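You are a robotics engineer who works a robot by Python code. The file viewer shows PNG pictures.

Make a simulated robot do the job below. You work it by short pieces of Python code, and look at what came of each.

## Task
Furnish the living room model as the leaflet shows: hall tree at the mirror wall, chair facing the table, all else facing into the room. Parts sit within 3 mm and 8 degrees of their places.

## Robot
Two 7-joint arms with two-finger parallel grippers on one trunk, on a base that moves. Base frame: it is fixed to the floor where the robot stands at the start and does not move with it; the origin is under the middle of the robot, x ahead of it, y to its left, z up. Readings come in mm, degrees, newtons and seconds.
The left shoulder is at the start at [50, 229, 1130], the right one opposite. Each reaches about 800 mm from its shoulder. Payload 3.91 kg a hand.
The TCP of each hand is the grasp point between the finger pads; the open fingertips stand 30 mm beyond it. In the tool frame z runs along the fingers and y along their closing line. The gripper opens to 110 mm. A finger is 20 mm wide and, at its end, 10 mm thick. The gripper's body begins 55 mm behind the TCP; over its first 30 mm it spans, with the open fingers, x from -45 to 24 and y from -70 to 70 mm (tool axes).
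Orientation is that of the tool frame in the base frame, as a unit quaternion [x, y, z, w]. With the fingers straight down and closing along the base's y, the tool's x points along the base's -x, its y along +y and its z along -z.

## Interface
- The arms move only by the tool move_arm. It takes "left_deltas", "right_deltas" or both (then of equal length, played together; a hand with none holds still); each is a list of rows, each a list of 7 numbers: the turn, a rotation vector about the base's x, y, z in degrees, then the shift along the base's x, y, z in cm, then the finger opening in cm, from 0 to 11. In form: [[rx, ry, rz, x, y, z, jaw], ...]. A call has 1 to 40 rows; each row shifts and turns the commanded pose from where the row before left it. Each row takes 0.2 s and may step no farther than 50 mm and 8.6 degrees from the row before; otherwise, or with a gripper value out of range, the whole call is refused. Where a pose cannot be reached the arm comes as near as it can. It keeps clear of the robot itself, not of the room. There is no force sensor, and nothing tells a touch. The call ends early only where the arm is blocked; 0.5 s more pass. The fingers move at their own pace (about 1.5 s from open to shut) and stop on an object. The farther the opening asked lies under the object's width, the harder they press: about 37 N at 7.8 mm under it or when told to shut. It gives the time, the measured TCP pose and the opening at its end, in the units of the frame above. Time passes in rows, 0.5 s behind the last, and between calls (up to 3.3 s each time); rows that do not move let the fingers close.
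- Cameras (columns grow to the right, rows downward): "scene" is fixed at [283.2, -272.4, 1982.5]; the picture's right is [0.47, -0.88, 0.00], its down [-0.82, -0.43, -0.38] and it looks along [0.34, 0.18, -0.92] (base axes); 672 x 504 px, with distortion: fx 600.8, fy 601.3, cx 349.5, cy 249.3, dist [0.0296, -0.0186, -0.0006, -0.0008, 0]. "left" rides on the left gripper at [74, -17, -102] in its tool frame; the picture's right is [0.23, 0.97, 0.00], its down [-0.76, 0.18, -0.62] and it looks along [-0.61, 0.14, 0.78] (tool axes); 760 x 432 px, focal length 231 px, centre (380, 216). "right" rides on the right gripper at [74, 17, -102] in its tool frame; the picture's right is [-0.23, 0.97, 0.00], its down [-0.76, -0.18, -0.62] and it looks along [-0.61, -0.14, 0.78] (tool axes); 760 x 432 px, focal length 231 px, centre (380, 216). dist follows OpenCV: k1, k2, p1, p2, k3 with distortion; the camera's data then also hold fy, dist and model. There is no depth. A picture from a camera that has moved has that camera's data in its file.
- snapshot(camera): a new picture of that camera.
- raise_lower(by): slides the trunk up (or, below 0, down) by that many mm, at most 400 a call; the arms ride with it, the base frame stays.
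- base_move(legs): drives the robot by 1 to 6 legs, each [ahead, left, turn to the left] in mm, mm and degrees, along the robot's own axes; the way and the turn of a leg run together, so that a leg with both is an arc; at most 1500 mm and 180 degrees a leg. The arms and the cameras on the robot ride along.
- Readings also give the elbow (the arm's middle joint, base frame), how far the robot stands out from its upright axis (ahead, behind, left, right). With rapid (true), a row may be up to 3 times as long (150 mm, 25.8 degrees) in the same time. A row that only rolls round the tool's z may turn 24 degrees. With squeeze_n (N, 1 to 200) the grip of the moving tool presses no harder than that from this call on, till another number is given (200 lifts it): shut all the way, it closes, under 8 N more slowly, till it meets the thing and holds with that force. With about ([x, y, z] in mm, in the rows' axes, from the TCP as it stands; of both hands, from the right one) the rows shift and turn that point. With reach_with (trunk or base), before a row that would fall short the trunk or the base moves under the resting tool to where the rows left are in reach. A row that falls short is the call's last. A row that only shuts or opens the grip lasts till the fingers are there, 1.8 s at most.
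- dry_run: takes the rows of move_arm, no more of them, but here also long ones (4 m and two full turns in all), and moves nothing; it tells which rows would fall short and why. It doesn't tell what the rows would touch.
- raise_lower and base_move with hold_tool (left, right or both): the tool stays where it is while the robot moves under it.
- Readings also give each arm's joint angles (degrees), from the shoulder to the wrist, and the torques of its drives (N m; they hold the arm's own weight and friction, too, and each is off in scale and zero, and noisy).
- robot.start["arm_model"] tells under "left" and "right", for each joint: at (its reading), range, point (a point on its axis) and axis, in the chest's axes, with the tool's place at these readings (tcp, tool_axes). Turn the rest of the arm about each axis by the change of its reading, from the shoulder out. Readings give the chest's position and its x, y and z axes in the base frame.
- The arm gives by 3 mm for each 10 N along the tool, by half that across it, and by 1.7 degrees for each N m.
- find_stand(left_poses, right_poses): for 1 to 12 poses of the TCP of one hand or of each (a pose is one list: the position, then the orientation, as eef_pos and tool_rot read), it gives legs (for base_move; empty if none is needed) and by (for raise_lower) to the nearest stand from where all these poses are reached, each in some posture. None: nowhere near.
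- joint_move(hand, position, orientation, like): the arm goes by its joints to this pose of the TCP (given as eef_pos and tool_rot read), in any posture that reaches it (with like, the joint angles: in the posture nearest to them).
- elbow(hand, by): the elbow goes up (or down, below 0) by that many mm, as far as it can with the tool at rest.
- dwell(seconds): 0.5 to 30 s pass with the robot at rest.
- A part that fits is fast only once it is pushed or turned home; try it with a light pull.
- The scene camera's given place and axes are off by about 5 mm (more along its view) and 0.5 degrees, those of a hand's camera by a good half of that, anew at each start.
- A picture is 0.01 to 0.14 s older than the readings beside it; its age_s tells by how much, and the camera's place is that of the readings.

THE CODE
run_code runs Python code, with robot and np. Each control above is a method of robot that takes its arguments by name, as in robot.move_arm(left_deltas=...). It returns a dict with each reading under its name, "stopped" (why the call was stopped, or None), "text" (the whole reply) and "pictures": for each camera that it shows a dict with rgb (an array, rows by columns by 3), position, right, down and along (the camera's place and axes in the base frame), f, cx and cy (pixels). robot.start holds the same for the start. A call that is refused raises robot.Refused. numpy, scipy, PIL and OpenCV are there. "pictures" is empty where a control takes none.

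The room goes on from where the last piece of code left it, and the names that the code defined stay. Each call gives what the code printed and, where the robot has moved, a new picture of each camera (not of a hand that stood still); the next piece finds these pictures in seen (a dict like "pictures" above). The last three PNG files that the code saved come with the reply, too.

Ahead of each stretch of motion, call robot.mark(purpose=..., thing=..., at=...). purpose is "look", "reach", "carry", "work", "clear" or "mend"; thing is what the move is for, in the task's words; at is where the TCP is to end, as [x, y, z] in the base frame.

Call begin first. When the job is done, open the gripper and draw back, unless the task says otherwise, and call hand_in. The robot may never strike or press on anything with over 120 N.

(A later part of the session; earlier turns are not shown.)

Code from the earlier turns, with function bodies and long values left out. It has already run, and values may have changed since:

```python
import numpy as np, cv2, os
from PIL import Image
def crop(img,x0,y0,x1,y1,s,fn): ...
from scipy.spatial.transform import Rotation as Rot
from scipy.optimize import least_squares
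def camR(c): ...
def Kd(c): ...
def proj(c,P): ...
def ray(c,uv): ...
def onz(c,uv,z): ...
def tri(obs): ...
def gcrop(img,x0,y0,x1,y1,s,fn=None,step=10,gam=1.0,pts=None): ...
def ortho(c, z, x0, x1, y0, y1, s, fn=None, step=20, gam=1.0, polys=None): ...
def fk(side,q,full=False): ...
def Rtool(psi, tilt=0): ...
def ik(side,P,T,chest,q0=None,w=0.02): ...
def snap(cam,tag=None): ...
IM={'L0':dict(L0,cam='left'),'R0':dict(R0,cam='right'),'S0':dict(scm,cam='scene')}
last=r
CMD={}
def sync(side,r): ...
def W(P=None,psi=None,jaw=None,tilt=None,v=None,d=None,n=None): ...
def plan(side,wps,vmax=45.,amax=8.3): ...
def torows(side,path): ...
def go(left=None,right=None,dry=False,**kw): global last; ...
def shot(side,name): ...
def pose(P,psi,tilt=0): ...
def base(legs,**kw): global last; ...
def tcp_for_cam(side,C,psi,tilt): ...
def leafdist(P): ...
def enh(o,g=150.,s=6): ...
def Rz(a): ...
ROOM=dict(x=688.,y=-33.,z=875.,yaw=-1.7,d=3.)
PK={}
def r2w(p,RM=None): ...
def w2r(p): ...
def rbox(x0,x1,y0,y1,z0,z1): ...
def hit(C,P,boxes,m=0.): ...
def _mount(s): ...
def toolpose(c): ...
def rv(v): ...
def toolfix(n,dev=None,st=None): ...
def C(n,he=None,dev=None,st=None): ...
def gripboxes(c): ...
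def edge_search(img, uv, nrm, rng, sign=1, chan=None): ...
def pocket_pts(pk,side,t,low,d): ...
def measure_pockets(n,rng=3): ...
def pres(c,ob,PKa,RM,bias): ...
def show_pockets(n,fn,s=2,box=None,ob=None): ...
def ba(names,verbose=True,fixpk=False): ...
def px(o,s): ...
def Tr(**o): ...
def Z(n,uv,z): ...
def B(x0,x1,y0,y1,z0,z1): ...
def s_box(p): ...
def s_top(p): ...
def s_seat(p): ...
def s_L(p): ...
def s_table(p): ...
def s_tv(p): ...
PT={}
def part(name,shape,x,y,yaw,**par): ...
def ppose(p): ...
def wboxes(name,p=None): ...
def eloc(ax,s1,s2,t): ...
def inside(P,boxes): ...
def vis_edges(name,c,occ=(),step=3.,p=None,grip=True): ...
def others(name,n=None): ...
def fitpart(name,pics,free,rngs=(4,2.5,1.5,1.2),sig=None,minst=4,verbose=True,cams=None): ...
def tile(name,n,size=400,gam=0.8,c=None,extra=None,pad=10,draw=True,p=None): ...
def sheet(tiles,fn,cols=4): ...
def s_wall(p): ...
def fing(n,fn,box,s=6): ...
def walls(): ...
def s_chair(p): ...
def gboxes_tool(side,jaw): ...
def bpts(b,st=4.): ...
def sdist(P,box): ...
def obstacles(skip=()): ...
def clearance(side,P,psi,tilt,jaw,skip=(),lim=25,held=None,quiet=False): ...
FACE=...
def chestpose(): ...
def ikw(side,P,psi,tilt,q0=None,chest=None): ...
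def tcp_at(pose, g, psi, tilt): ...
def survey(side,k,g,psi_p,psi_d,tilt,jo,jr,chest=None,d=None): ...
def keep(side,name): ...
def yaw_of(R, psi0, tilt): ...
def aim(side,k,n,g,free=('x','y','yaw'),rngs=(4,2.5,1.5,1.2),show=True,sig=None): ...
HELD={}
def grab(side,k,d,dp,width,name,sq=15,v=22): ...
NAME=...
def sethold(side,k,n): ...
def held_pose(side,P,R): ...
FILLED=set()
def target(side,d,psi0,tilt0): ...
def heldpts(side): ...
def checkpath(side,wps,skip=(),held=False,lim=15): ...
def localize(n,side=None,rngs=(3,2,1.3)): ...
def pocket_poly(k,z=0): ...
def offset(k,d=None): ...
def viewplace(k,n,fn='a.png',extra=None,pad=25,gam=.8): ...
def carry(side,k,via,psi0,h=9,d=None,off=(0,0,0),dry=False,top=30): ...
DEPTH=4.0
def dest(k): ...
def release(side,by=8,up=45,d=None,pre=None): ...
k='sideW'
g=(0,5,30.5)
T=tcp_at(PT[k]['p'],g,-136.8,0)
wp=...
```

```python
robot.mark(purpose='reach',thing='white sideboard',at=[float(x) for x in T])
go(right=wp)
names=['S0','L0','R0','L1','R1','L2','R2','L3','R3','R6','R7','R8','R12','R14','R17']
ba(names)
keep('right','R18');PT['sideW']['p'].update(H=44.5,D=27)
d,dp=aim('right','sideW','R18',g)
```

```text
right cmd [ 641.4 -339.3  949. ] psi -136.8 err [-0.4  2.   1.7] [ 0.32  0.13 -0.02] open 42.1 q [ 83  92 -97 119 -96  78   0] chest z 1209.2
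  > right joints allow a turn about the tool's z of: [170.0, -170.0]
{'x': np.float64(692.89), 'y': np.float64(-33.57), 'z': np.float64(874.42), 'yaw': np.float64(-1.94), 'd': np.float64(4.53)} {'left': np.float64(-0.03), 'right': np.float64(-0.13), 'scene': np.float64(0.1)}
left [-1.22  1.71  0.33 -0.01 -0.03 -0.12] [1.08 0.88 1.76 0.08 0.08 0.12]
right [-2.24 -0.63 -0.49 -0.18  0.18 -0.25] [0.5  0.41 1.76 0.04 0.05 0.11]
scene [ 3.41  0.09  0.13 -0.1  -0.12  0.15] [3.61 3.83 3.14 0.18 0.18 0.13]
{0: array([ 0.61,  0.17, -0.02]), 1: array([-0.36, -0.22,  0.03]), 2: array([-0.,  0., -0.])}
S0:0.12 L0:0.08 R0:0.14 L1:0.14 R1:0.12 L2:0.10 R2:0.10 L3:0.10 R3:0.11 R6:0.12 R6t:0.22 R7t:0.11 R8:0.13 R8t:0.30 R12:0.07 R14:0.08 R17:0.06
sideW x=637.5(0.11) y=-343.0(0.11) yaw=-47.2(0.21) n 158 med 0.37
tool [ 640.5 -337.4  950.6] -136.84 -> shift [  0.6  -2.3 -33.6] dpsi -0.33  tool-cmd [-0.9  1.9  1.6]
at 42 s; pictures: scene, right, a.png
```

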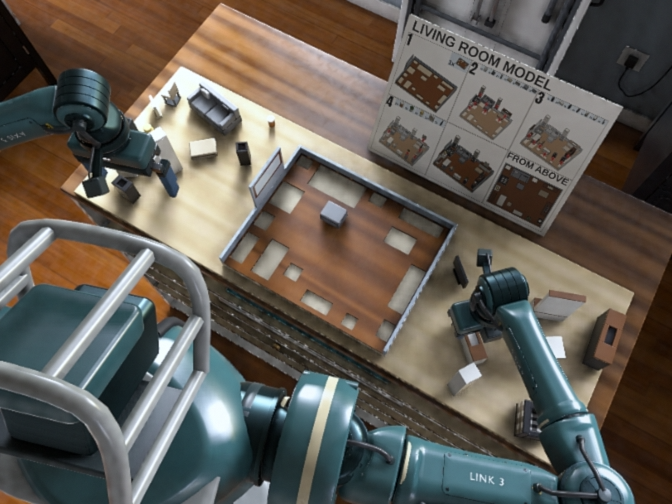

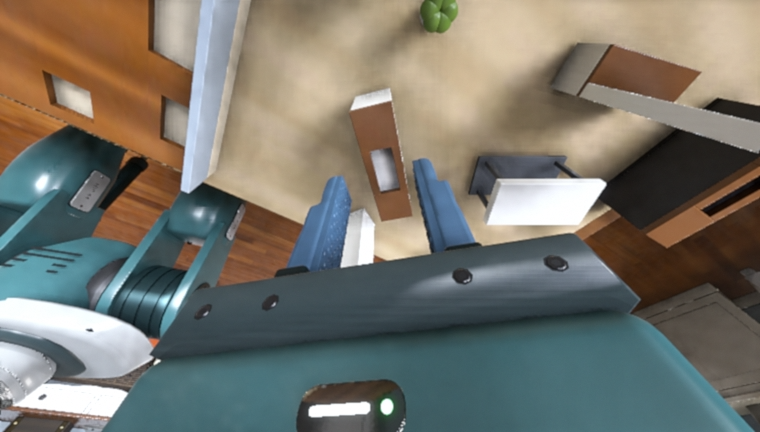

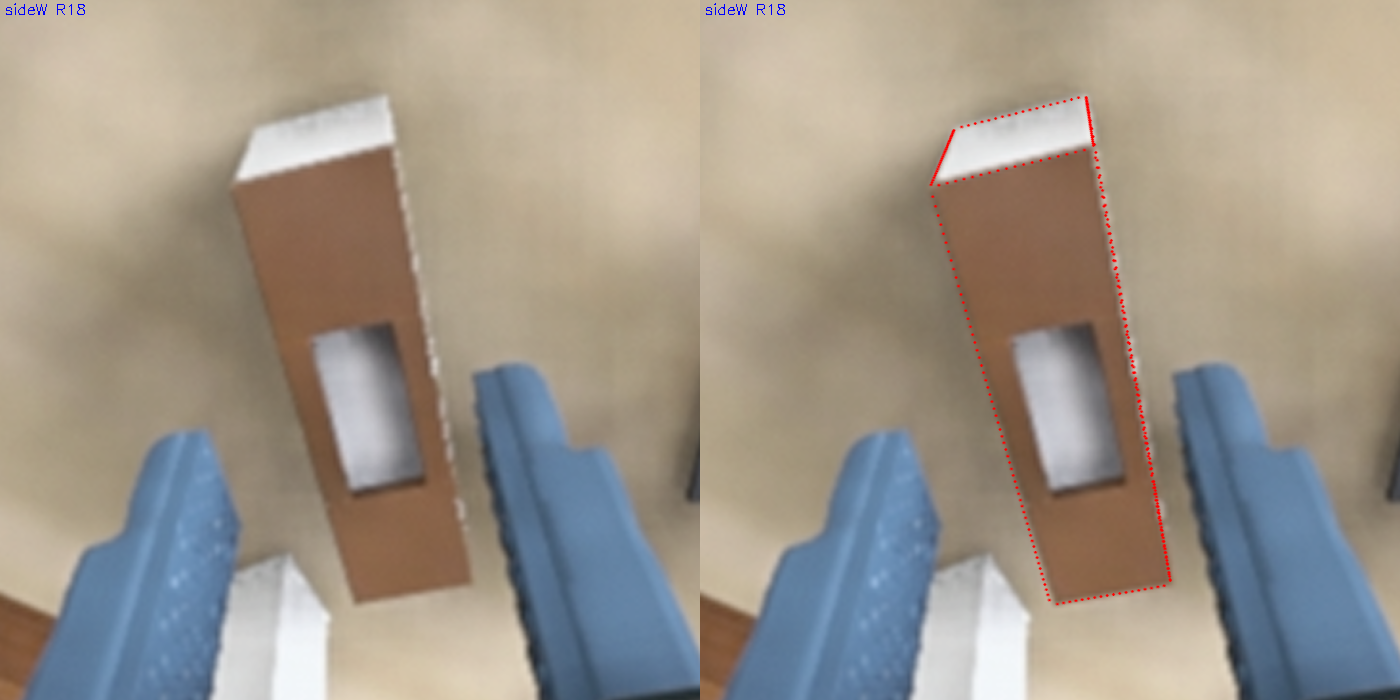

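```python
localize('R18')
PT['sideW']['shape']=s_box
fitpart('sideW',['R18','R7','R8','R6'],['x','y','yaw','D','W','H'],rngs=(1.5,1.2))
d,dp=aim('right','sideW','R18',g,show=False)
grab('right','sideW',d,dp,26.5,'R19')
localize('R19')
fitpart('sideW',['R19'],['x','y','yaw'],rngs=(3,2,1.2),sig=dict(x=1.5,y=1.5,yaw=1.5));sethold('right','sideW','R19')
sheet([tile('sideW','R19',700,draw=False,pad=25),tile('sideW','R19',700,pad=25)],'a.png',2)
wp,T=carry('right','sideW',[W(d=(0,0,15)),W(d=(8,8,45),v=35),W((760,-210,985),psi=-245,v=30)],-272,off=(-.5,1,2.8))
```

```text
loc R18 37 dev [ 0.47  1.17  0.87  0.07 -0.01  0.01] med 0.13 tool-cmd [-0.41  3.04  2.49]
sideW x=637.8(0.09) y=-342.8(0.08) yaw=-46.7(0.09) D=27.4(0.11) W=90.2(0.21) H=45.6(0.18) n 509 med 0.19
sideW x=637.7(0.14) y=-341.7(0.14) yaw=-47.5(0.16) n 157 med 0.44
tool [ 641.  -336.2  951.5] -136.84 -> shift [  0.5  -2.1 -34.5] dpsi -0.69  tool-cmd [-0.4  3.   2.5]
right cmd [ 641.8 -341.4  914.5] psi -137.5 err [0.2 0.9 2.9] [-0.21 -0.08  0.15] open 26.7 q [  79   90  -99  117 -100   72    1] chest z 1209.2
  > right joints allow a turn about the tool's z of: [170.0, -170.0]
loc R19 23 dev [ 1.11  1.3  -0.09 -0.   -0.06 -0.  ] med 0.24 tool-cmd [0.75 2.12 2.75]
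sideW x=637.1(0.33) y=-342.1(0.26) yaw=-50.1(0.55) n 68 med 0.25
in hand [-6.   -1.83 60.74] part axes in tool [-124.1 -130.2   -0.3]
target [ 812.9 -164.3  928.4] -269.2 -0.08
path 21 rows [('wall2', (1.9, 'held', 20)), ('floor', (2.1, 'held', 21)), ('mat', (4.6, 'held', 1)), ('wall1', (14.8, 'held', 20))]
21 rows every row is in reach
at 44 s; pictures: scene, right, a.png
```

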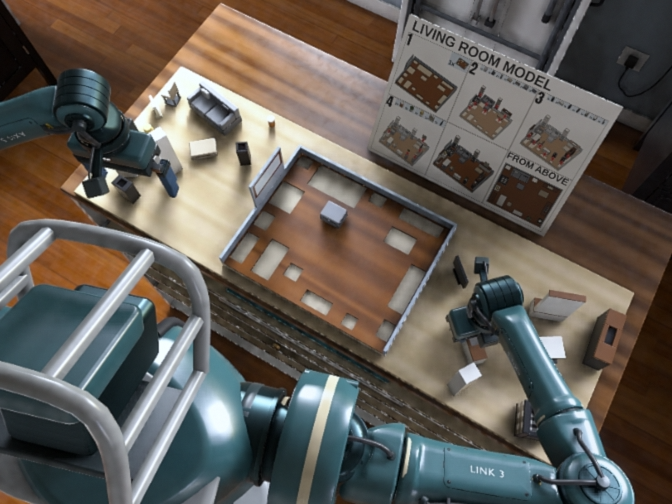

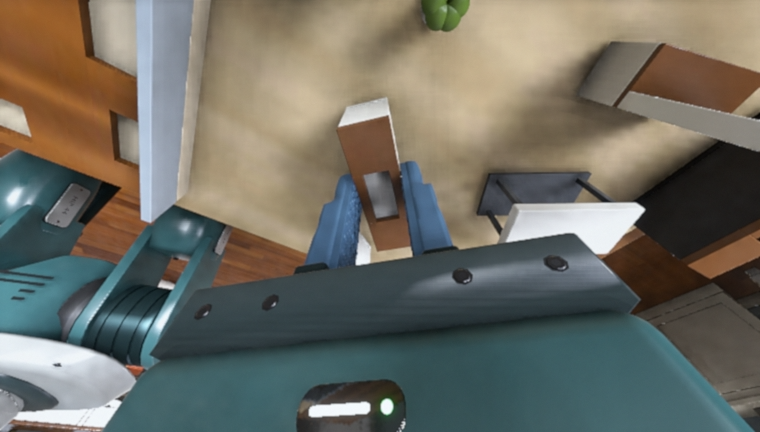

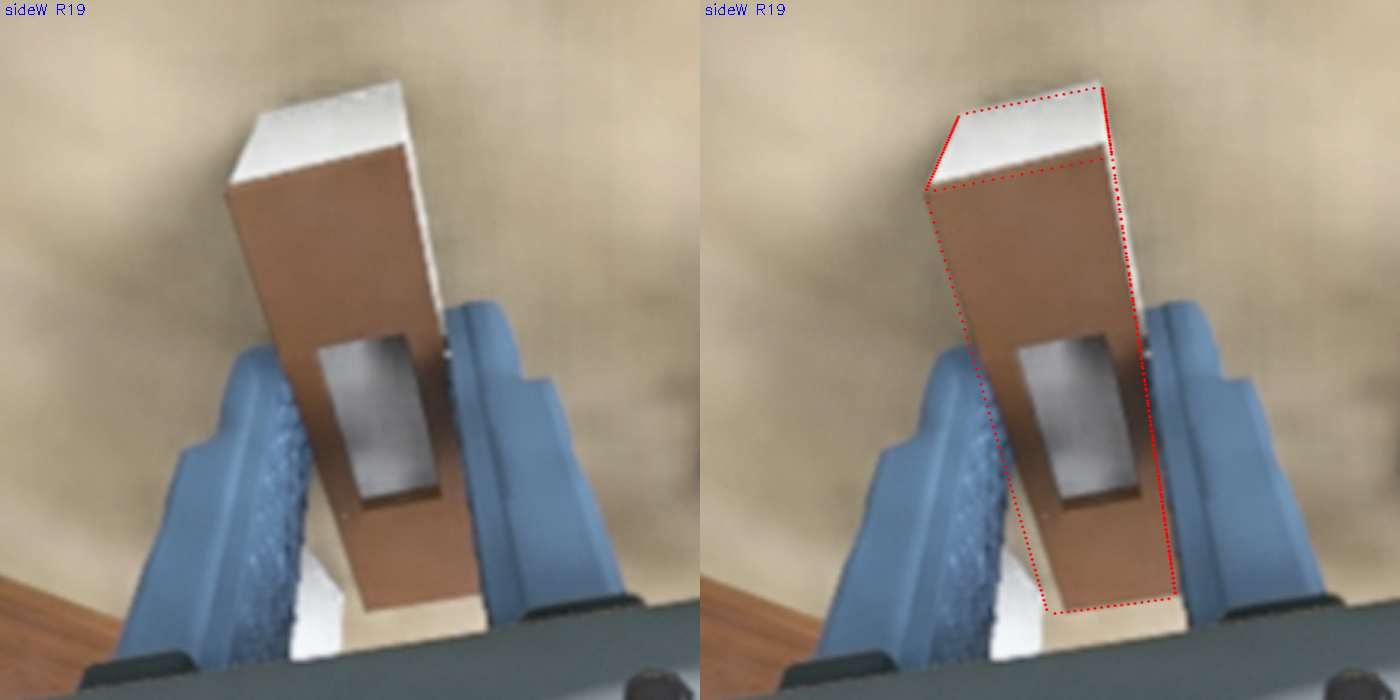

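```python
_vis=vis_edges
def vis_edges(name,c,occ=(),step=3.,p=None,grip=True,amb=3.0):
    e=_vis(name,c,occ,step,p,grip)
    if not grip or len(e)<2: return e
    dn=_vis(name,c,[],1.0,p,False)
    dv=dn[None,:,4:6]-e[:,None,4:6];nn=(dv*e[:,None,6:8]).sum(2);tt=dv[...,0]*e[:,None,7]-dv[...,1]*e[:,None,6]
    par=np.abs((dn[None,:,6:8]*e[:,None,6:8]).sum(2))>0.85
    bad=(par&(np.abs(tt)<1.5)&(np.abs(nn)>0.3)&(np.abs(nn)<amb)).any(1)
    return e[~bad]
def gripboxes(c):
    if c['cam']=='scene': return []
    P,R=c['P'],c['R'];w=c.get('open',110)/2
    Bx=[(P+R@np.array([0,s*(w+6),-12.]),R,np.array([11.5,5.7,43.])) for s in (1,-1)]
    Bx+=[(P+R@np.array([0,s*(w+11),-28.]),R,np.array([14,10,31.])) for s in (1,-1)]
    Bx.append((P+R@np.array([-10,0,-95.]),R,np.array([36,74,42.])))
    return Bx
def snaphold(side,k,n,gy=0.):
    # square the part up between the pads; gy: where the gripped section's middle lies along the closing axis (part frame point)
    c=C(n);p=PT[k]['p'];ps=yaw_of(c['R'],CMD[side]['psi'],0);p['yaw']+=(ps-p['yaw']+45)%90-45
    o,R=ppose(p);q=o+R@np.array(gy if np.ndim(gy) else (0,0,0),float);yv=c['R'][:,1].copy()
    e=(q-c['P'])@yv;p['x']-=e*yv[0];p['y']-=e*yv[1];sethold(side,k,n)
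def fithand(side,n,sig=(1.5,.15,.01,.01,.01,.2),rngs=(3,2,1.2),minst=4):
    # shifts along tool-x (level), closing axis, up; turns about tool-x, closing axis, up
    h=HELD[side];k=h['k'];c=C(n);p=PT[k]['p'];p.update(held_pose(side,c['P'],c['R']));o0,R0=ppose(p)
    ey=c['R'][:,1].copy();ey[2]=0;ey/=np.linalg.norm(ey);ez=np.array([0,0,1.]);ex=np.cross(ez,ey);A=np.stack([ex,ey,ez],1);piv=c['P']+c['R']@[0,0,15.]
    def pose_(v):
        Q=rv(A@v[3:]);o=piv+Q@(o0-piv)+A@v[:3];Rp=Q@R0;yaw=np.degrees(np.arctan2(Rp[1,0],Rp[0,0]));e=np.degrees(Rot.from_matrix(Rz(-yaw)@Rp).as_rotvec())
        return dict(p,x=o[0],y=o[1],z=o[2],yaw=yaw+e[2],rx=e[0],ry=e[1])
    v=np.zeros(6);img=c['rgb'].astype(np.float32)
    for rng in rngs:
        e=vis_edges(k,c,others(k,n),step=2.,p=pose_(v),amb=rng+1.3)
        if len(e)<3: continue
        off,st=edge_search(img,e[:,4:6],e[:,6:8],rng);ok=st>minst;e=e[ok];e[:,4:6]+=e[:,6:8]*off[ok,None];w=np.minimum(1,st[ok]/15);i=e[:,0].astype(int)
        def f(v):
            bx=wboxes(k,pose_(v));ce=np.array([b[0] for b in bx]);hf=np.array([b[2] for b in bx])
            r=((proj(c,ce[i]+(e[:,1:4]*hf[i])@bx[0][1].T)-e[:,4:6])*e[:,6:8]).sum(1)*w;s_=max(.4,rng/3)
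            return np.r_[np.sign(r)*np.sqrt(np.log1p((r/s_)**2))*s_/1.0,v/np.array(sig)]
        r=least_squares(f,v,x_scale=np.array(sig));v=r.x
    p.update(pose_(v));print('hand fit',v.round(2),'n',len(e),'med %.2f'%np.median(np.abs(r.fun[:-6])));sethold(side,k,n)
for k in PK:
    if k in ('otto',): continue
    a,b=PK[k][2]-1.5,PK[k][3]-1.5
    if FACE[k] in (90,-90): a,b=b,a
    print(k,'pocket-1.5: D %.1f W %.1f'%(a,b),'fit D %.1f W %.1f'%(PT[k]['p']['D'],PT[k]['p']['W']))
PT['sideW']['p'].update(D=26.7,W=90.1,yaw=-47,x=637.7,y=-342.3)
snaphold('right','sideW','R19');fithand('right','R19')
sheet([tile('sideW','R19',700,draw=False,pad=25),tile('sideW','R19',700,pad=25)],'a.png',2)
```

```text
bookL pocket-1.5: D 24.2 W 29.9 fit D 26.0 W 29.4
sofa pocket-1.5: D 53.6 W 111.5 fit D 52.0 W 108.6
bookR pocket-1.5: D 24.6 W 30.1 fit D 25.1 W 29.8
sideW pocket-1.5: D 26.8 W 90.1 fit D 27.4 W 90.2
ctable pocket-1.5: D 37.9 W 55.8 fit D 37.5 W 55.5
arm pocket-1.5: D 51.7 W 57.6 fit D 51.3 W 56.5
night pocket-1.5: D 29.8 W 35.6 fit D 30.2 W 35.4
hall pocket-1.5: D 27.9 W 63.7 fit D 27.7 W 63.7
table pocket-1.5: D 39.9 W 77.3 fit D 39.3 W 78.8
chair pocket-1.5: D 27.9 W 27.1 fit D 27.5 W 27.0
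bench pocket-1.5: D 25.1 W 57.6 fit D 27.1 W 57.5
spkS pocket-1.5: D 23.1 W 23.7 fit D 23.0 W 21.9
spkB pocket-1.5: D 23.8 W 35.2 fit D 23.2 W 35.0
sideD pocket-1.5: D 31.8 W 99.3 fit D 31.9 W 98.9
in hand [-5.73 -0.   60.75] part axes in tool [-127.2 -127.2   -0.3]
hand fit [ 0.24 -0.17  0.   -0.   -0.   -0.09] n 82 med 0.32
in hand [-5.49 -0.18 60.75] part axes in tool [-127.1 -127.3   -0.3]
at 44 s; pictures: a.png
```

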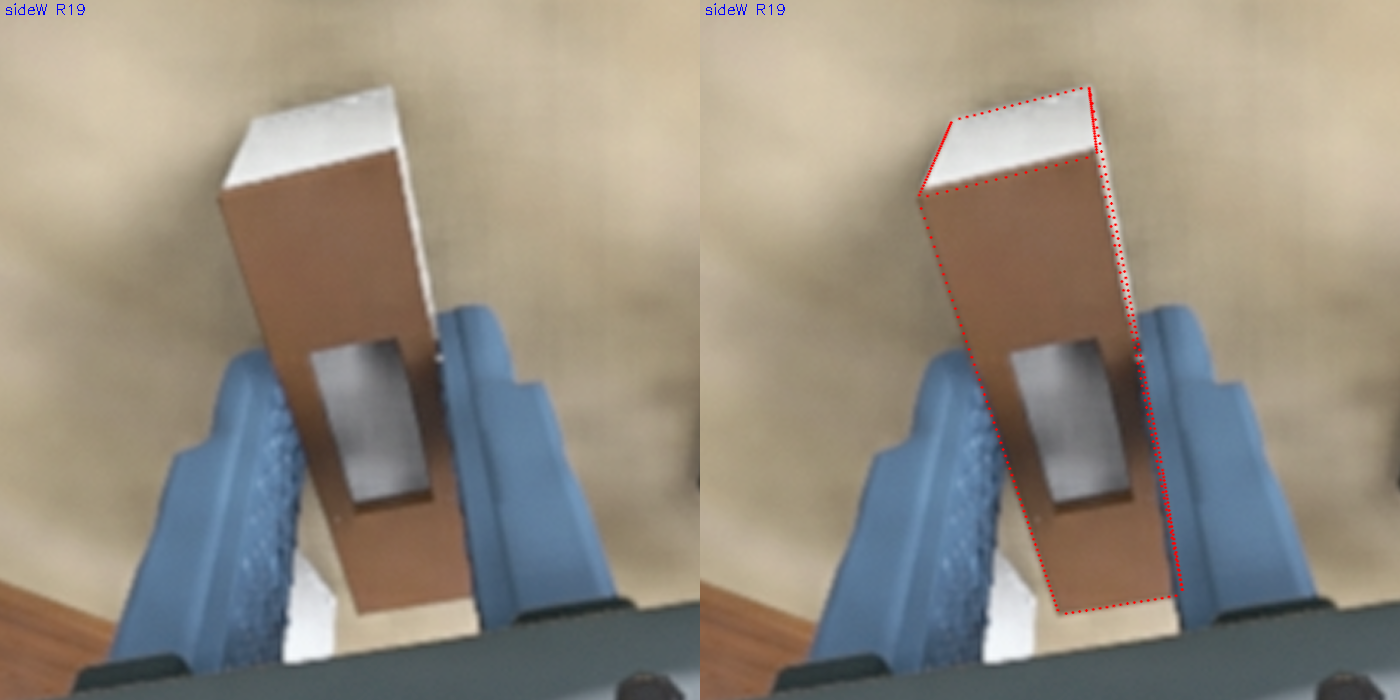

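```python
for k in PK:
    a,b=PK[k][2]-1.5,PK[k][3]-1.5
    if FACE[k] in (90,-90): a,b=b,a
    PT[k]['p'].update(D=float(a),W=float(b))
def carry(side,k,via,psi0,h=8,d=None,off=(0,0,0),top=30):
    d=d or dest(k);T,psi,tilt=target(side,d,psi0,CMD[side]['tilt']);T=T-np.array(off)
    assert abs(psi-psi0)<8,('psi',psi)
    wp=[]
    for w in via:
        w=dict(w)
        if w['psi']=='end': w['psi']=psi
        wp.append(w)
    wp+=[W(T+[0,0,h+top],psi=psi,tilt=tilt),W(T+[0,0,h+7],v=25),W(T+[0,0,h+1]),W(T+[0,0,h])]
    print('target',T.round(1),round(psi,1),round(tilt,2));w=checkpath(side,wp,skip=[k],held=True);go(**{side:wp},dry=True)
    return wp,T
wp,T=carry('right','sideW',[W(d=(0,0,15)),W(d=(8,8,45),v=35),W((770,-200,985),psi=-255,v=30)],-272,off=(0.3,1.5,3))
robot.mark(purpose='carry',thing='white sideboard',at=[float(x) for x in T])
go(right=wp);keep('right','R20');localize('R20','right');offset('sideW');viewplace('sideW','R20')
```

```text
target [ 813.5 -164.2  928.2] -271.8 -0.08
path 24 rows [('floor', (1.0, 'held', 24)), ('wall2', (3.0, 'held', 22)), ('mat', (4.6, 'held', 1)), ('wall1', (14.3, 'held', 22))]
24 rows every row is in reach
right cmd [ 813.5 -164.2  936.2] psi -271.8 err [0.7 2.1 2. ] [-0.   -0.08  0.23] open 26.6 q [ 85  45 -96  78 -92  79 139] chest z 1209.3
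  > right joints allow a turn about the tool's z of: [30.0, -310.0]
loc R20 84 dev [ 0.04 -0.72 -0.39 -0.02  0.02 -0.05] med 0.19 tool-cmd [-0.11  1.05  1.46]
sideW off [-0.4  -0.52  6.46] yaw 0.22 tilt 0.07 0.24
at 49 s; pictures: scene, right, a.png
```

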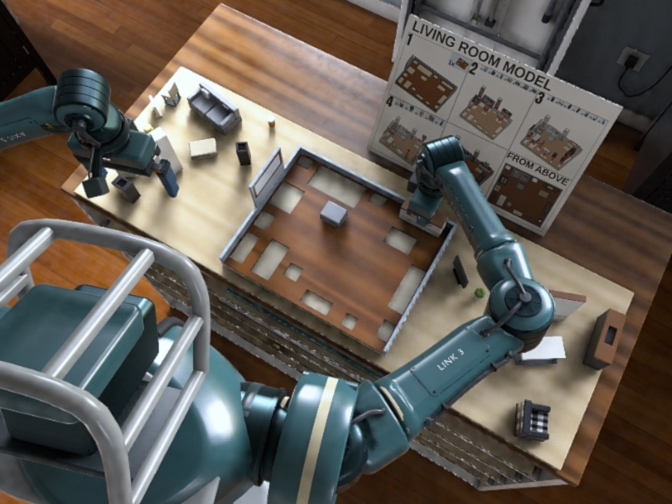

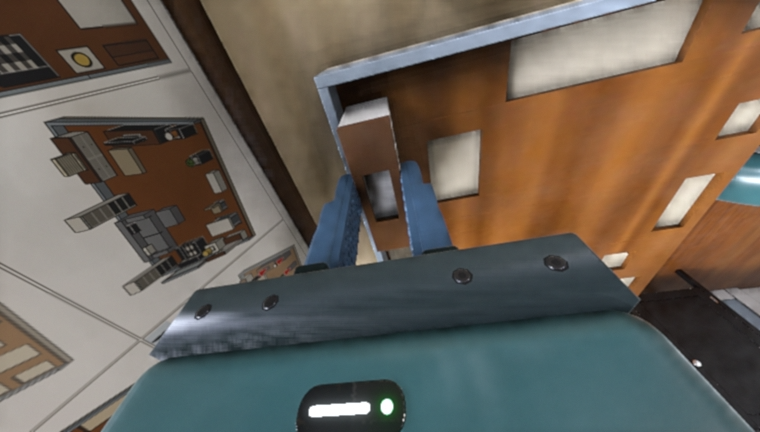

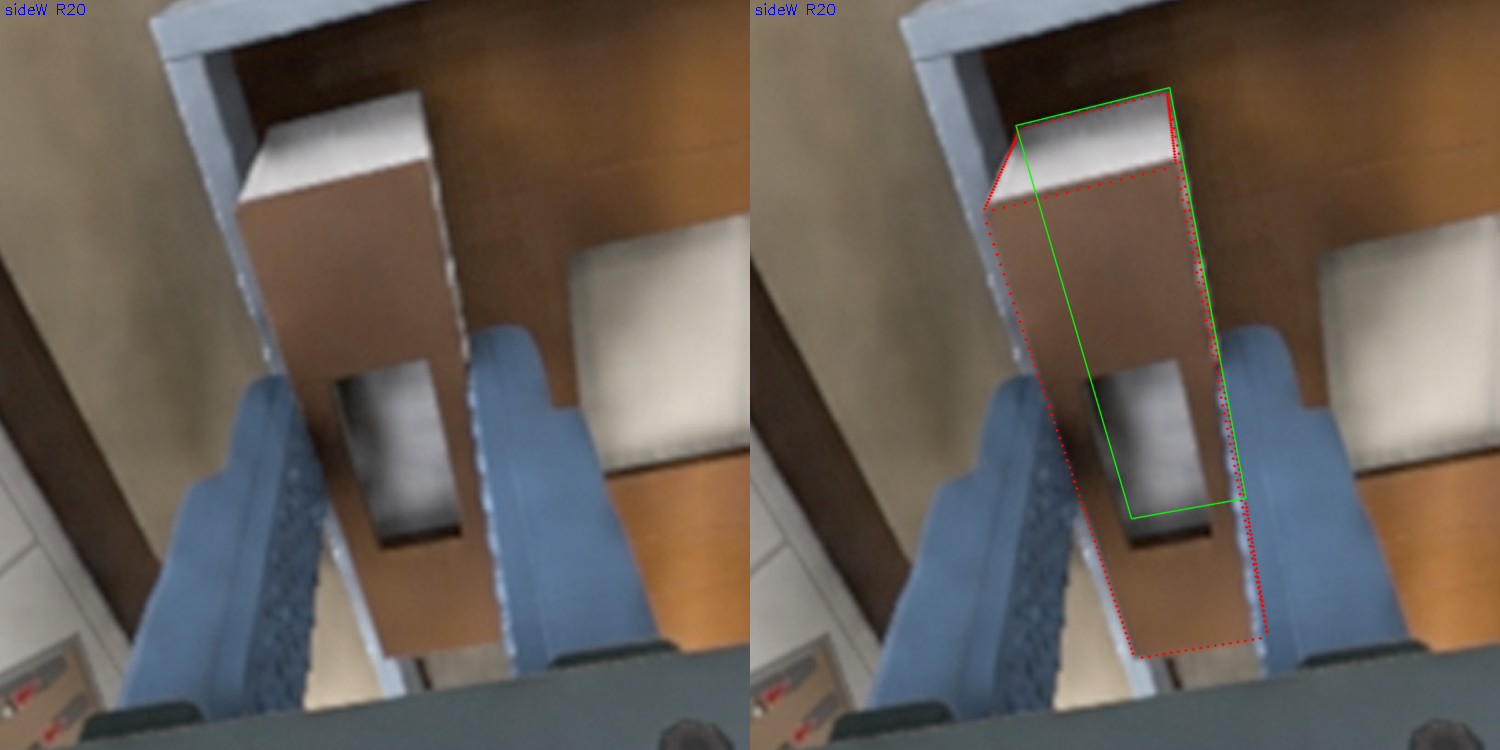

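```python
def seat(side,name,d=None,over=1.3,extra=(0,0),loc=True,gain=1.):
    k=HELD[side]['k'];d=d or dest(k);p=PT[k]['p'];cm=CMD[side]
    e=np.array([p['x']-d['x'],p['y']-d['y'],p['z']-d['z']]);ey=(p['yaw']-d['yaw']+90)%180-90
    if abs(ey)<0.15: ey=0.
    arm=(np.array([p['x'],p['y'],0])-np.r_[cm['P'][:2],0]);e[:2]+=(Rz(-ey)@arm-arm)[:2]
    robot.mark(purpose='carry',thing=NAME[k],at=[float(x) for x in cm['P']-e])
    z1=max(0,e[2]-5.5)
    go(**{side:[W(d=(-e[0]*gain+extra[0],-e[1]*gain+extra[1],-z1*.6),psi=cm['psi']-ey),W(d=(0,0,-z1*.4-.5)),W(d=(0,0,-(e[2]-z1-.5)-over),n=2),W(n=1)]})
    keep(side,name)
    if loc: localize(name,side);return offset(k,d)
seat('right','R21');viewplace('sideW','R21')
c=C('R21');Rl=Rz(-2.4)@Rot.from_euler('y',32,degrees=True).as_matrix()
def leafview(n,y0,y1,s0,s1,sc_=8,gam=.7):
    c=C(n);ys=np.arange(y1,y0,-1/sc_);ss=np.arange(s1,s0,-1/sc_);S,Y=np.meshgrid(ss,ys,indexing='ij')
    P=np.array([919,-184,855.])+np.stack([0*S,Y,S],-1).reshape(-1,3)@Rl.T;uv=proj(c,P).astype(np.float32).reshape(*S.shape,2)
    o=cv2.remap(c['rgb'],uv[...,0],uv[...,1],cv2.INTER_LANCZOS4).astype(np.float32);return enh(o,170.,7)
Image.fromarray(leafview('R21',-75,75,5,135,10)).save('b.png')
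```

```text
right cmd [ 813.8 -163.7  928.4] psi -272.1 err [-0.8  0.5  2.8] [-0.   -0.24  0.13] open 26.6 q [ 84  45 -96  77 -92  78 140] chest z 1209.3
  > right joints allow a turn about the tool's z of: [30.0, -310.0]
loc R21 80 dev [-0.07  0.23 -0.24  0.01  0.01 -0.02] med 0.15 tool-cmd [-0.9   0.94  2.63]
sideW off [-0.62  0.07 -0.12] yaw -0.15 tilt -0.11 0.39
at 50 s; pictures: scene, right, a.png, b.png
```

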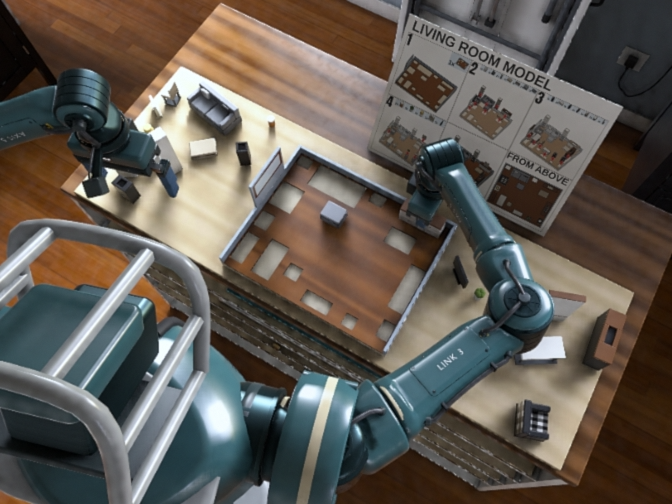

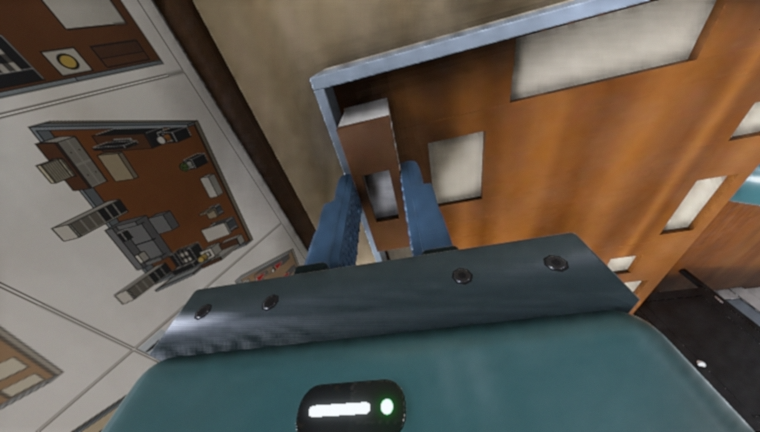

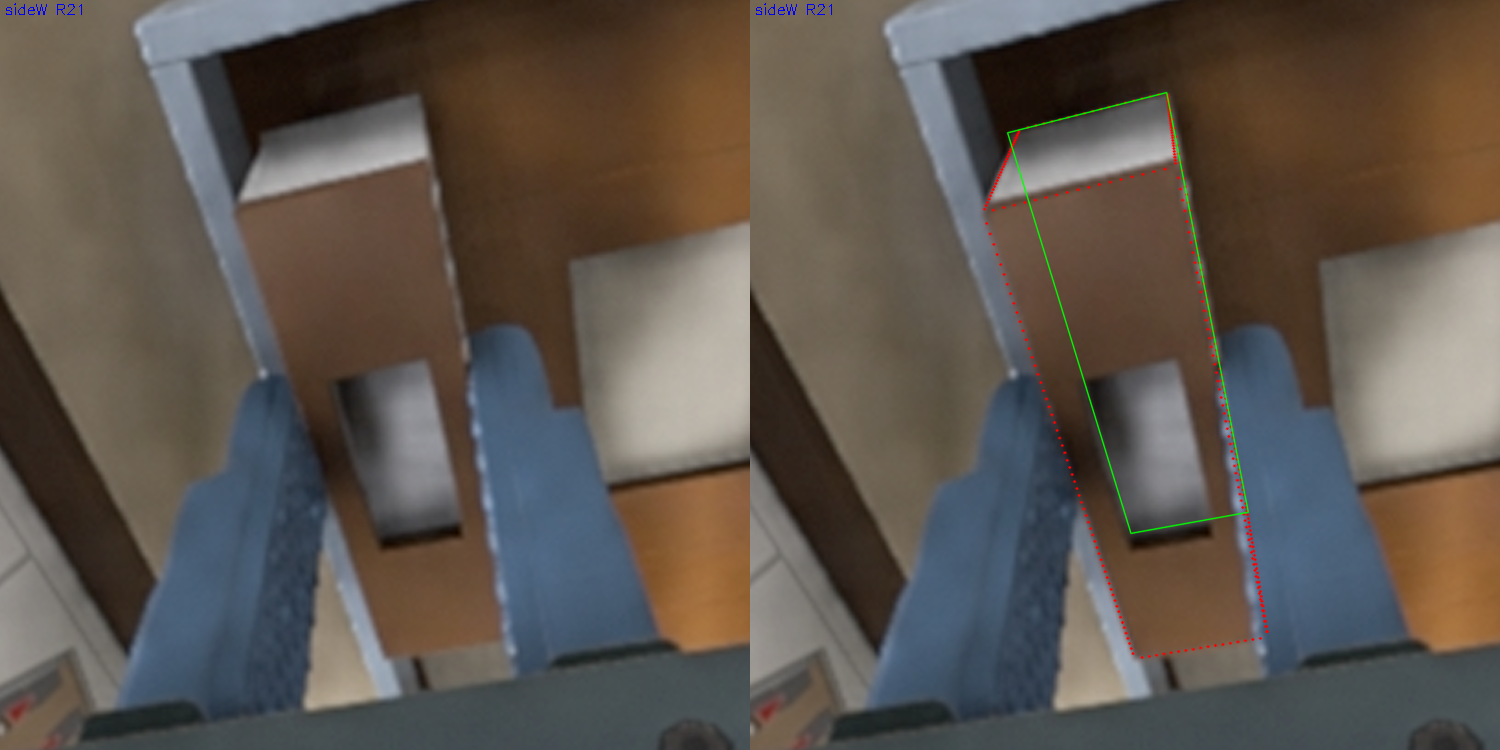

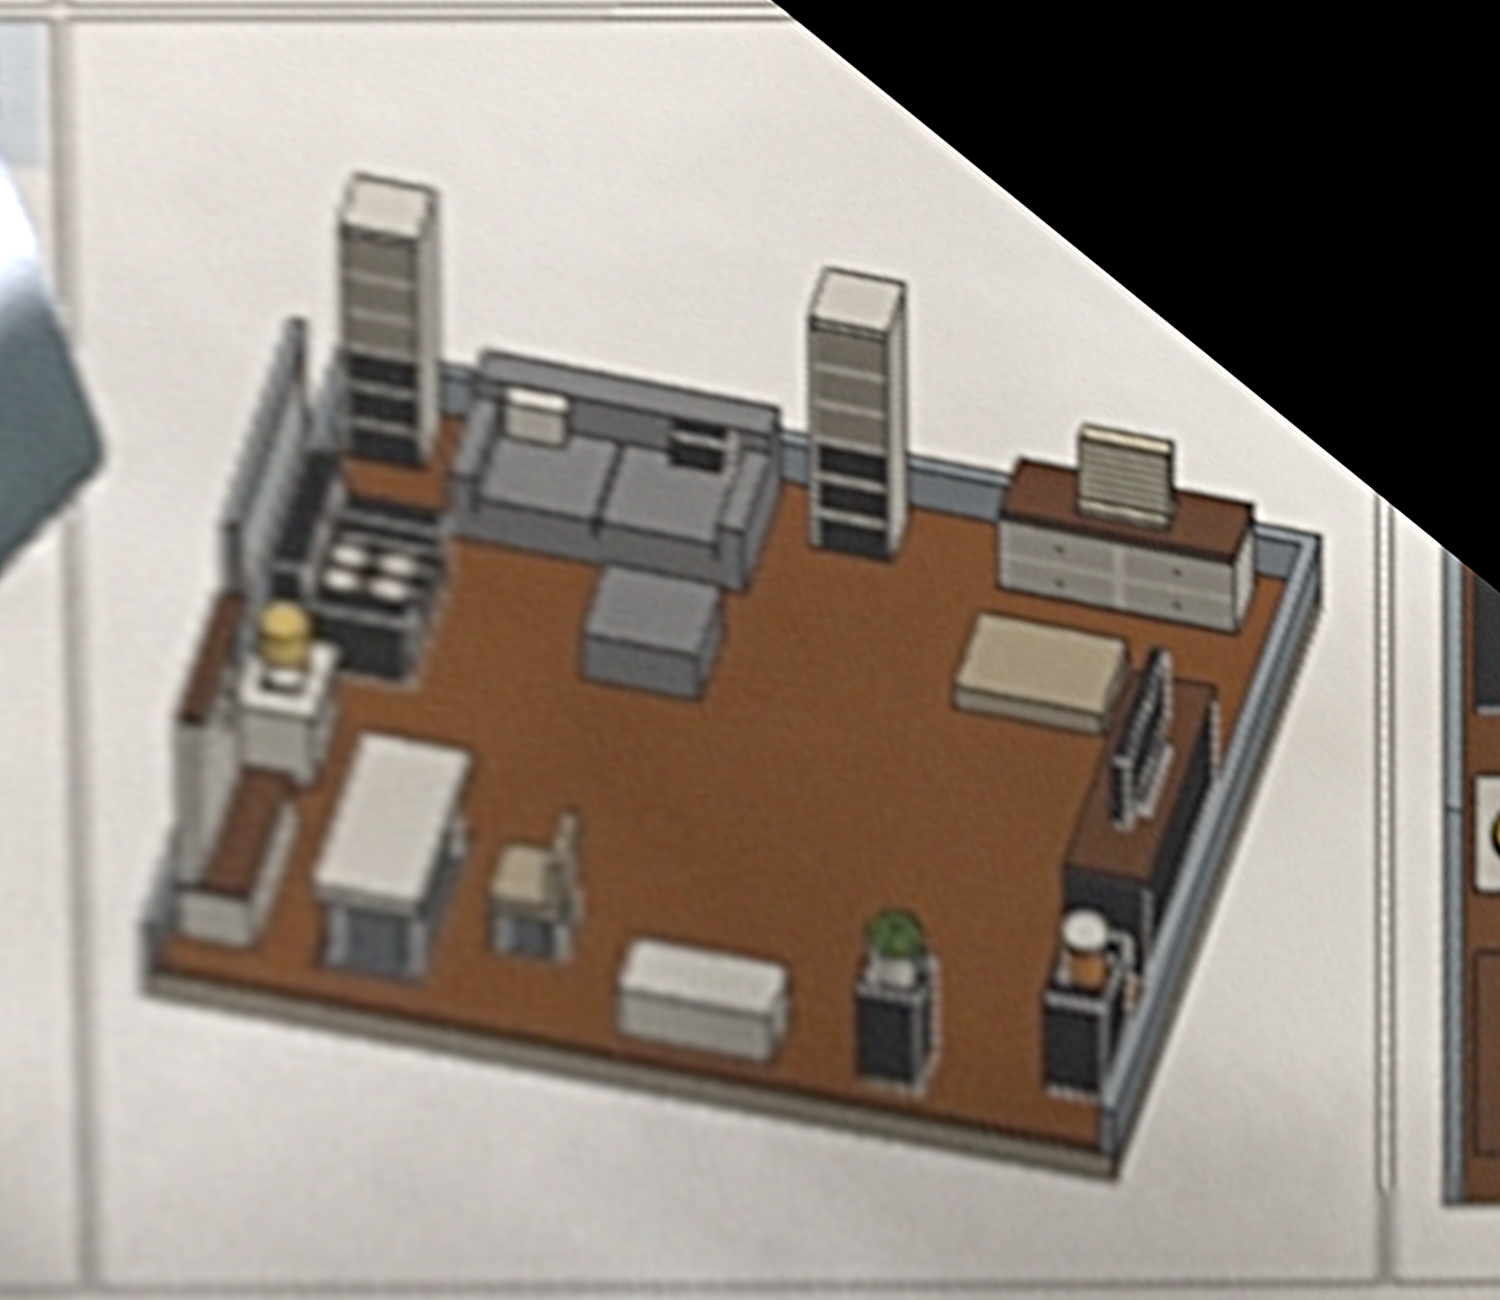

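```python
def approach(side,k,g,psi,tilt,jaw,via,hover=32,pre=None,off=(0,0,0),run=True,above=40):
    T=tcp_at(PT[k]['p'],g,psi,tilt)-np.array(off)
    wp=(pre or [])+via+[W(T+[0,0,hover+above],psi=psi,tilt=tilt,jaw=jaw),W(T+[0,0,hover+6],v=35),W(T+[0,0,hover])]
    print('grasp at',T.round(1));clearance(side,T+np.array(off),psi,tilt,jaw,skip=[k]);checkpath(side,wp);go(**{side:wp},dry=True)
    return wp,T
PT['sideW']['p'].update(dest('sideW'))
go(right=release('right',up=35))
keep('right','R22')
g=(-4,0,17)
wp,T=approach('right','arm',g,-252.3,22,74,[W((790,-200,1010),tilt=4),W((660,-430,1045),tilt=14,psi=-260,jaw=70)],hover=45,off=(-.5,1,2))
viewplace('sideW','R22')
```

```text
right cmd [ 813.8 -163.7  963.4] psi -272.1 err [-1.   0.2  3.7] [-0.08  0.16  0.13] open 34.8 q [ 87  46 -95  79 -91  83 140] chest z 1209.3
  > right joints allow a turn about the tool's z of: [30.0, -310.0]
grasp at [ 557.8 -508.   899.3]
   clear [('mat', (13.3, 'tip-'))]
path 14 rows [('arm', (11.4, 'tip+', 14))]
14 rows every row is in reach
at 52 s; pictures: scene, right, a.png
```

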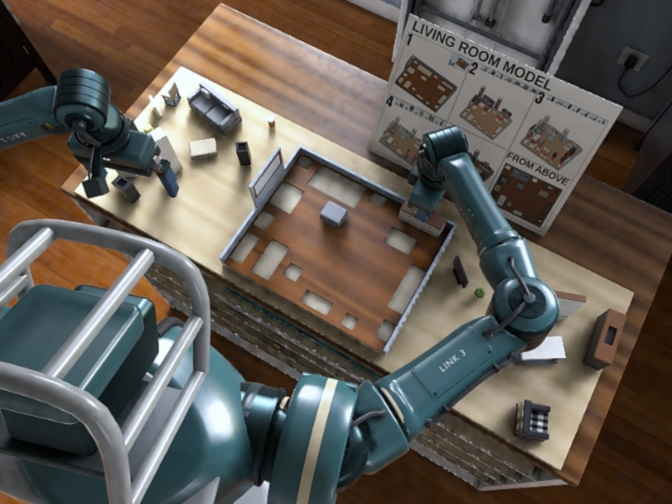

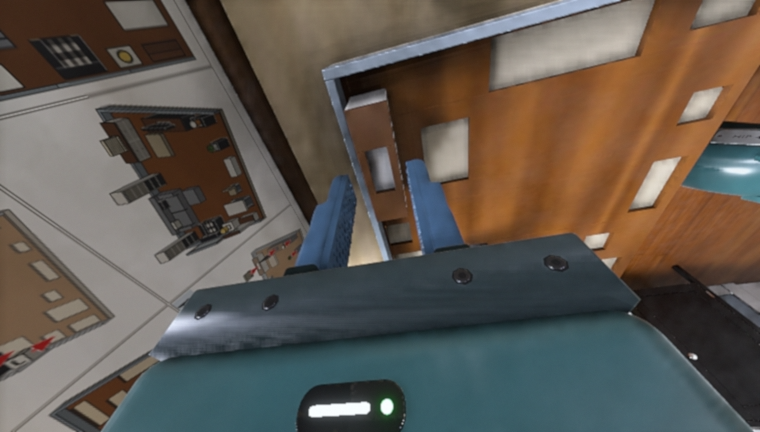

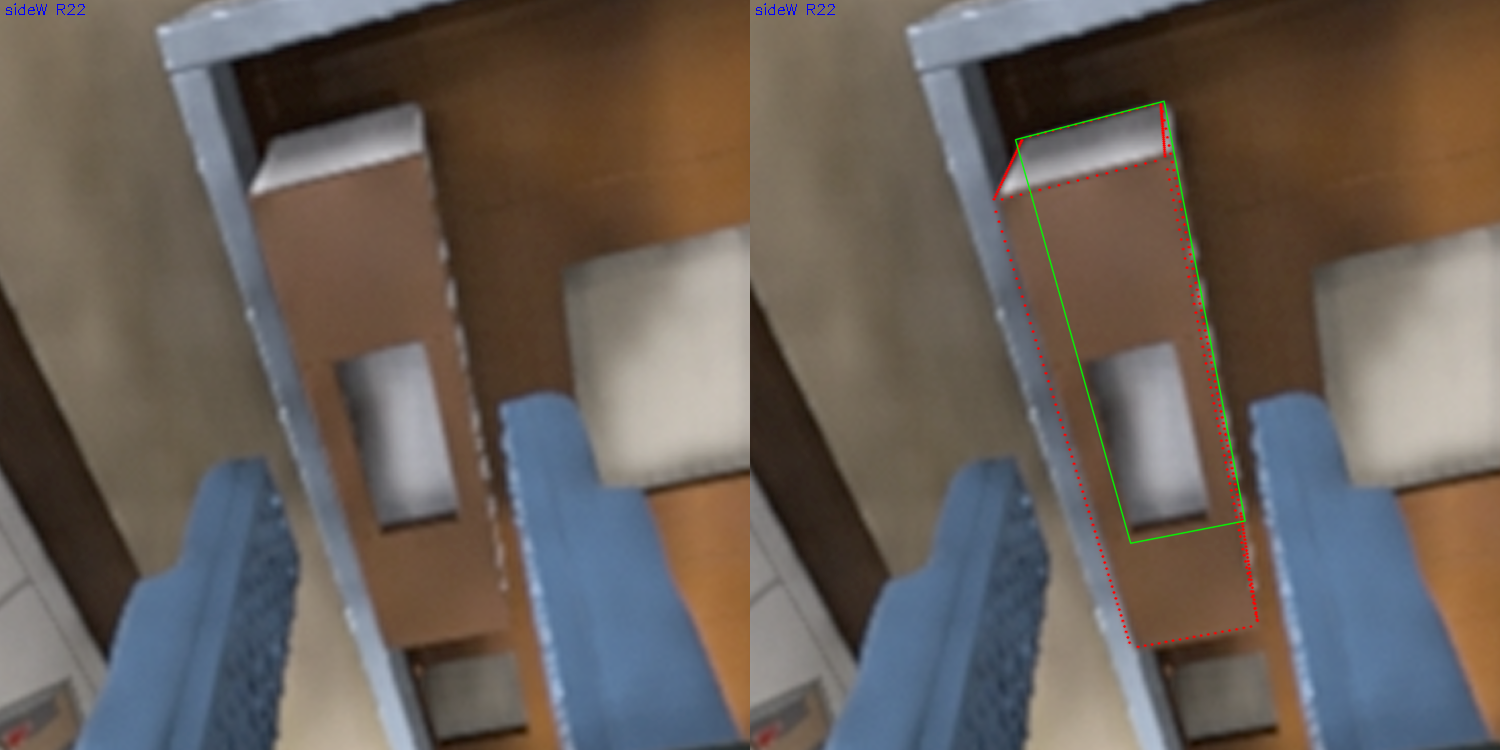

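```python
robot.mark(purpose='reach',thing='armchair',at=[float(x) for x in T])
go(right=wp);keep('right','R23')
d,dp=aim('right','arm','R23',g)
gcrop(IM['R23']['rgb'],200,80,700,290,3,'b.png',gam=.7)
```

```text
right cmd [ 557.8 -508.   944.3] psi -252.3 err [-1.7  0.7  3.7] [-0.22  0.03 -0.11] open 73.9 q [  93  115 -107   96  -72   84   65] chest z 1211.7
  > right joints allow a turn about the tool's z of: [110.0, -240.0]
arm x=555.1(0.09) y=-501.1(0.09) yaw=-72.1(0.22) n 143 med 0.30
tool [ 556.  -507.4  948.4] -252.38 -> shift [  1.3  -0.6 -47.1] dpsi 0.26  tool-cmd [-1.7  0.6  4.1]
at 55 s; pictures: scene, right, a.png, b.png
```

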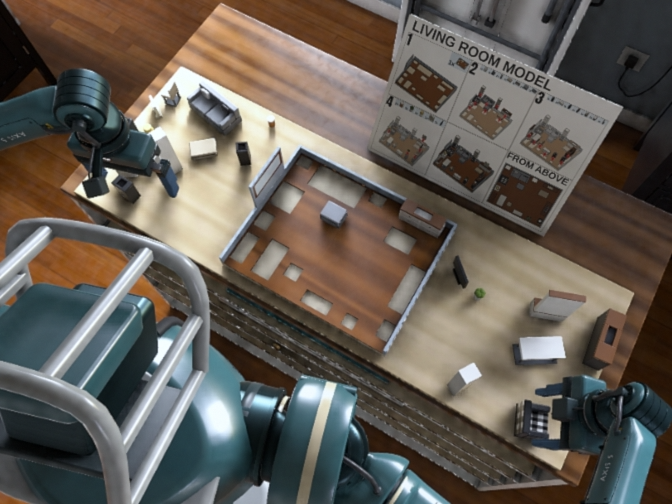

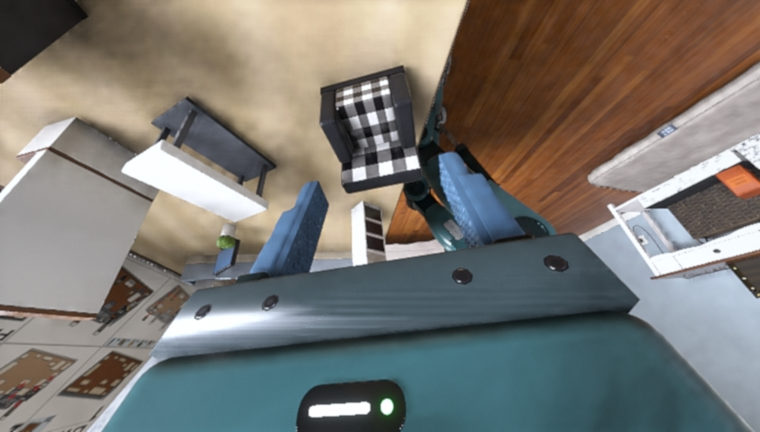

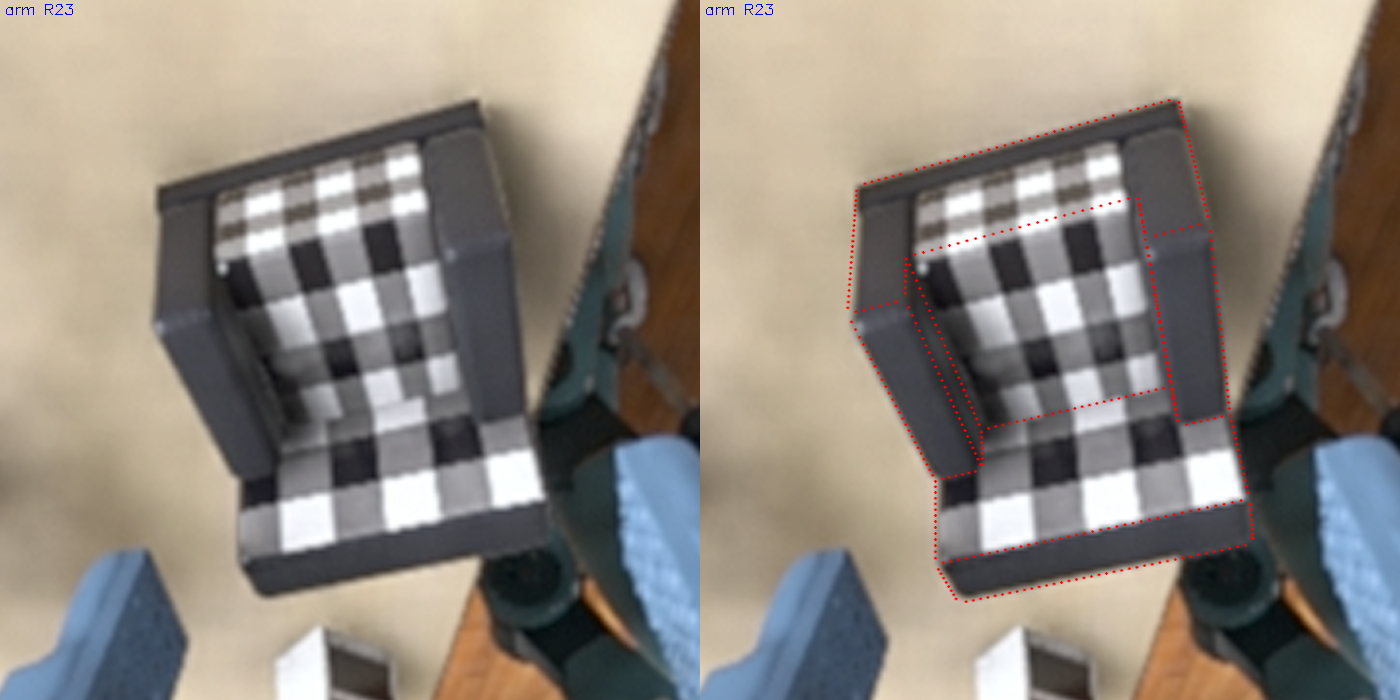

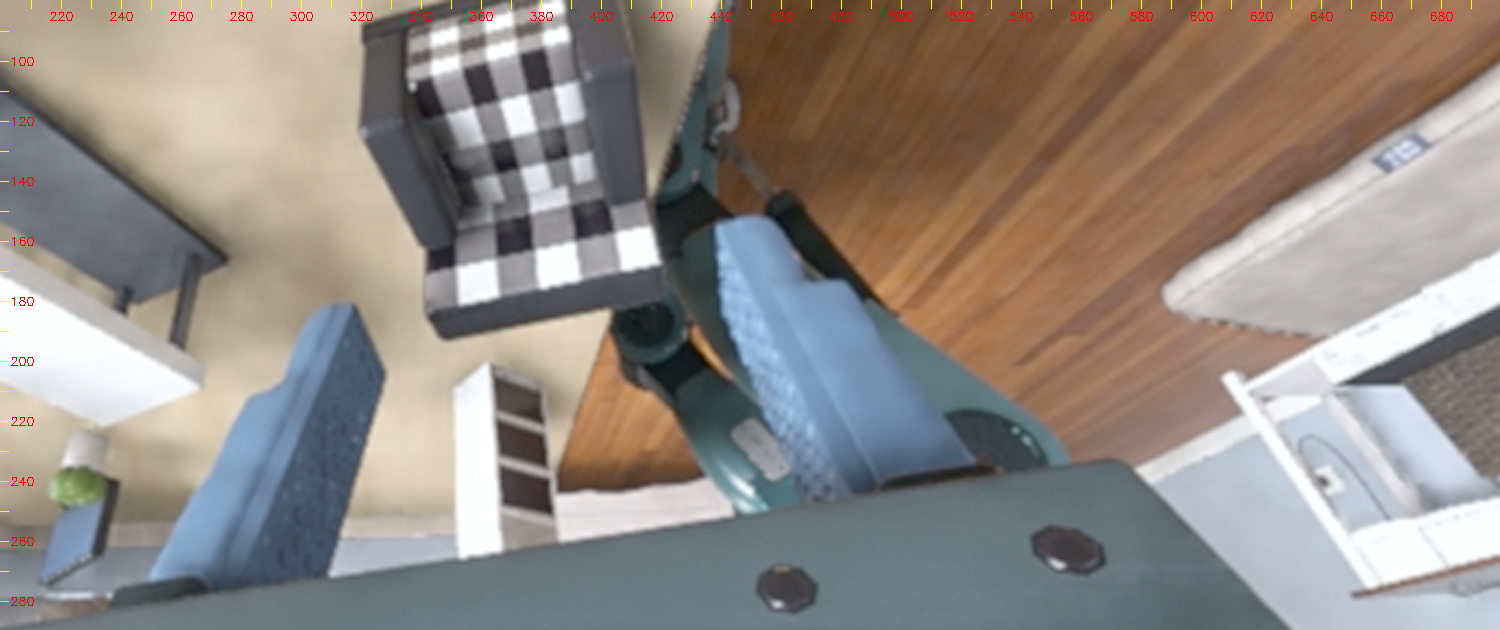

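```python
def after_grab(side,k,n,gy=0.,loc=False,**kw):
    if loc: localize(n)
    snaphold(side,k,n,gy);fithand(side,n,**kw)
    sheet([tile(k,n,700,draw=False,pad=25),tile(k,n,700,pad=25)],'a.png',2)
grab('right','arm',d,dp,57,'R24');after_grab('right','arm','R24')
wp,T=carry('right','arm',[W(d=(0,0,15)),W((585,-480,1000),v=35),W((650,-370,1040),psi=-258),W((720,-20,1000),psi='end')],-272,off=(-.7,1,3),top=40)
```

```text
right cmd [ 559.1 -508.6  897.2] psi -252.0 err [0.3 2.3 1.6] [-0.14  0.03  0.11] open 57.5 q [  92  111 -116   92  -71   76   62] chest z 1208.4
  > right joints allow a turn about the tool's z of: [110.0, -230.0]
in hand [10.   0.  42.7] part axes in tool [-176.7    0.    34.1]
hand fit [ 0.3   0.15  0.    0.    0.   -0.01] n 117 med 0.27
in hand [10.28  0.15 42.59] part axes in tool [-176.7    0.    34.1]
target [735.6 105.7 910.8] -271.9 21.83
path 22 rows [('floor', (1.0, 'held', 22)), ('wall3', (3.7, 'held', 18)), ('wall0', (3.7, 'held', 20)), ('mat', (4.8, 'held', 1))]
22 rows every row is in reach
at 57 s; pictures: scene, right, a.png
```

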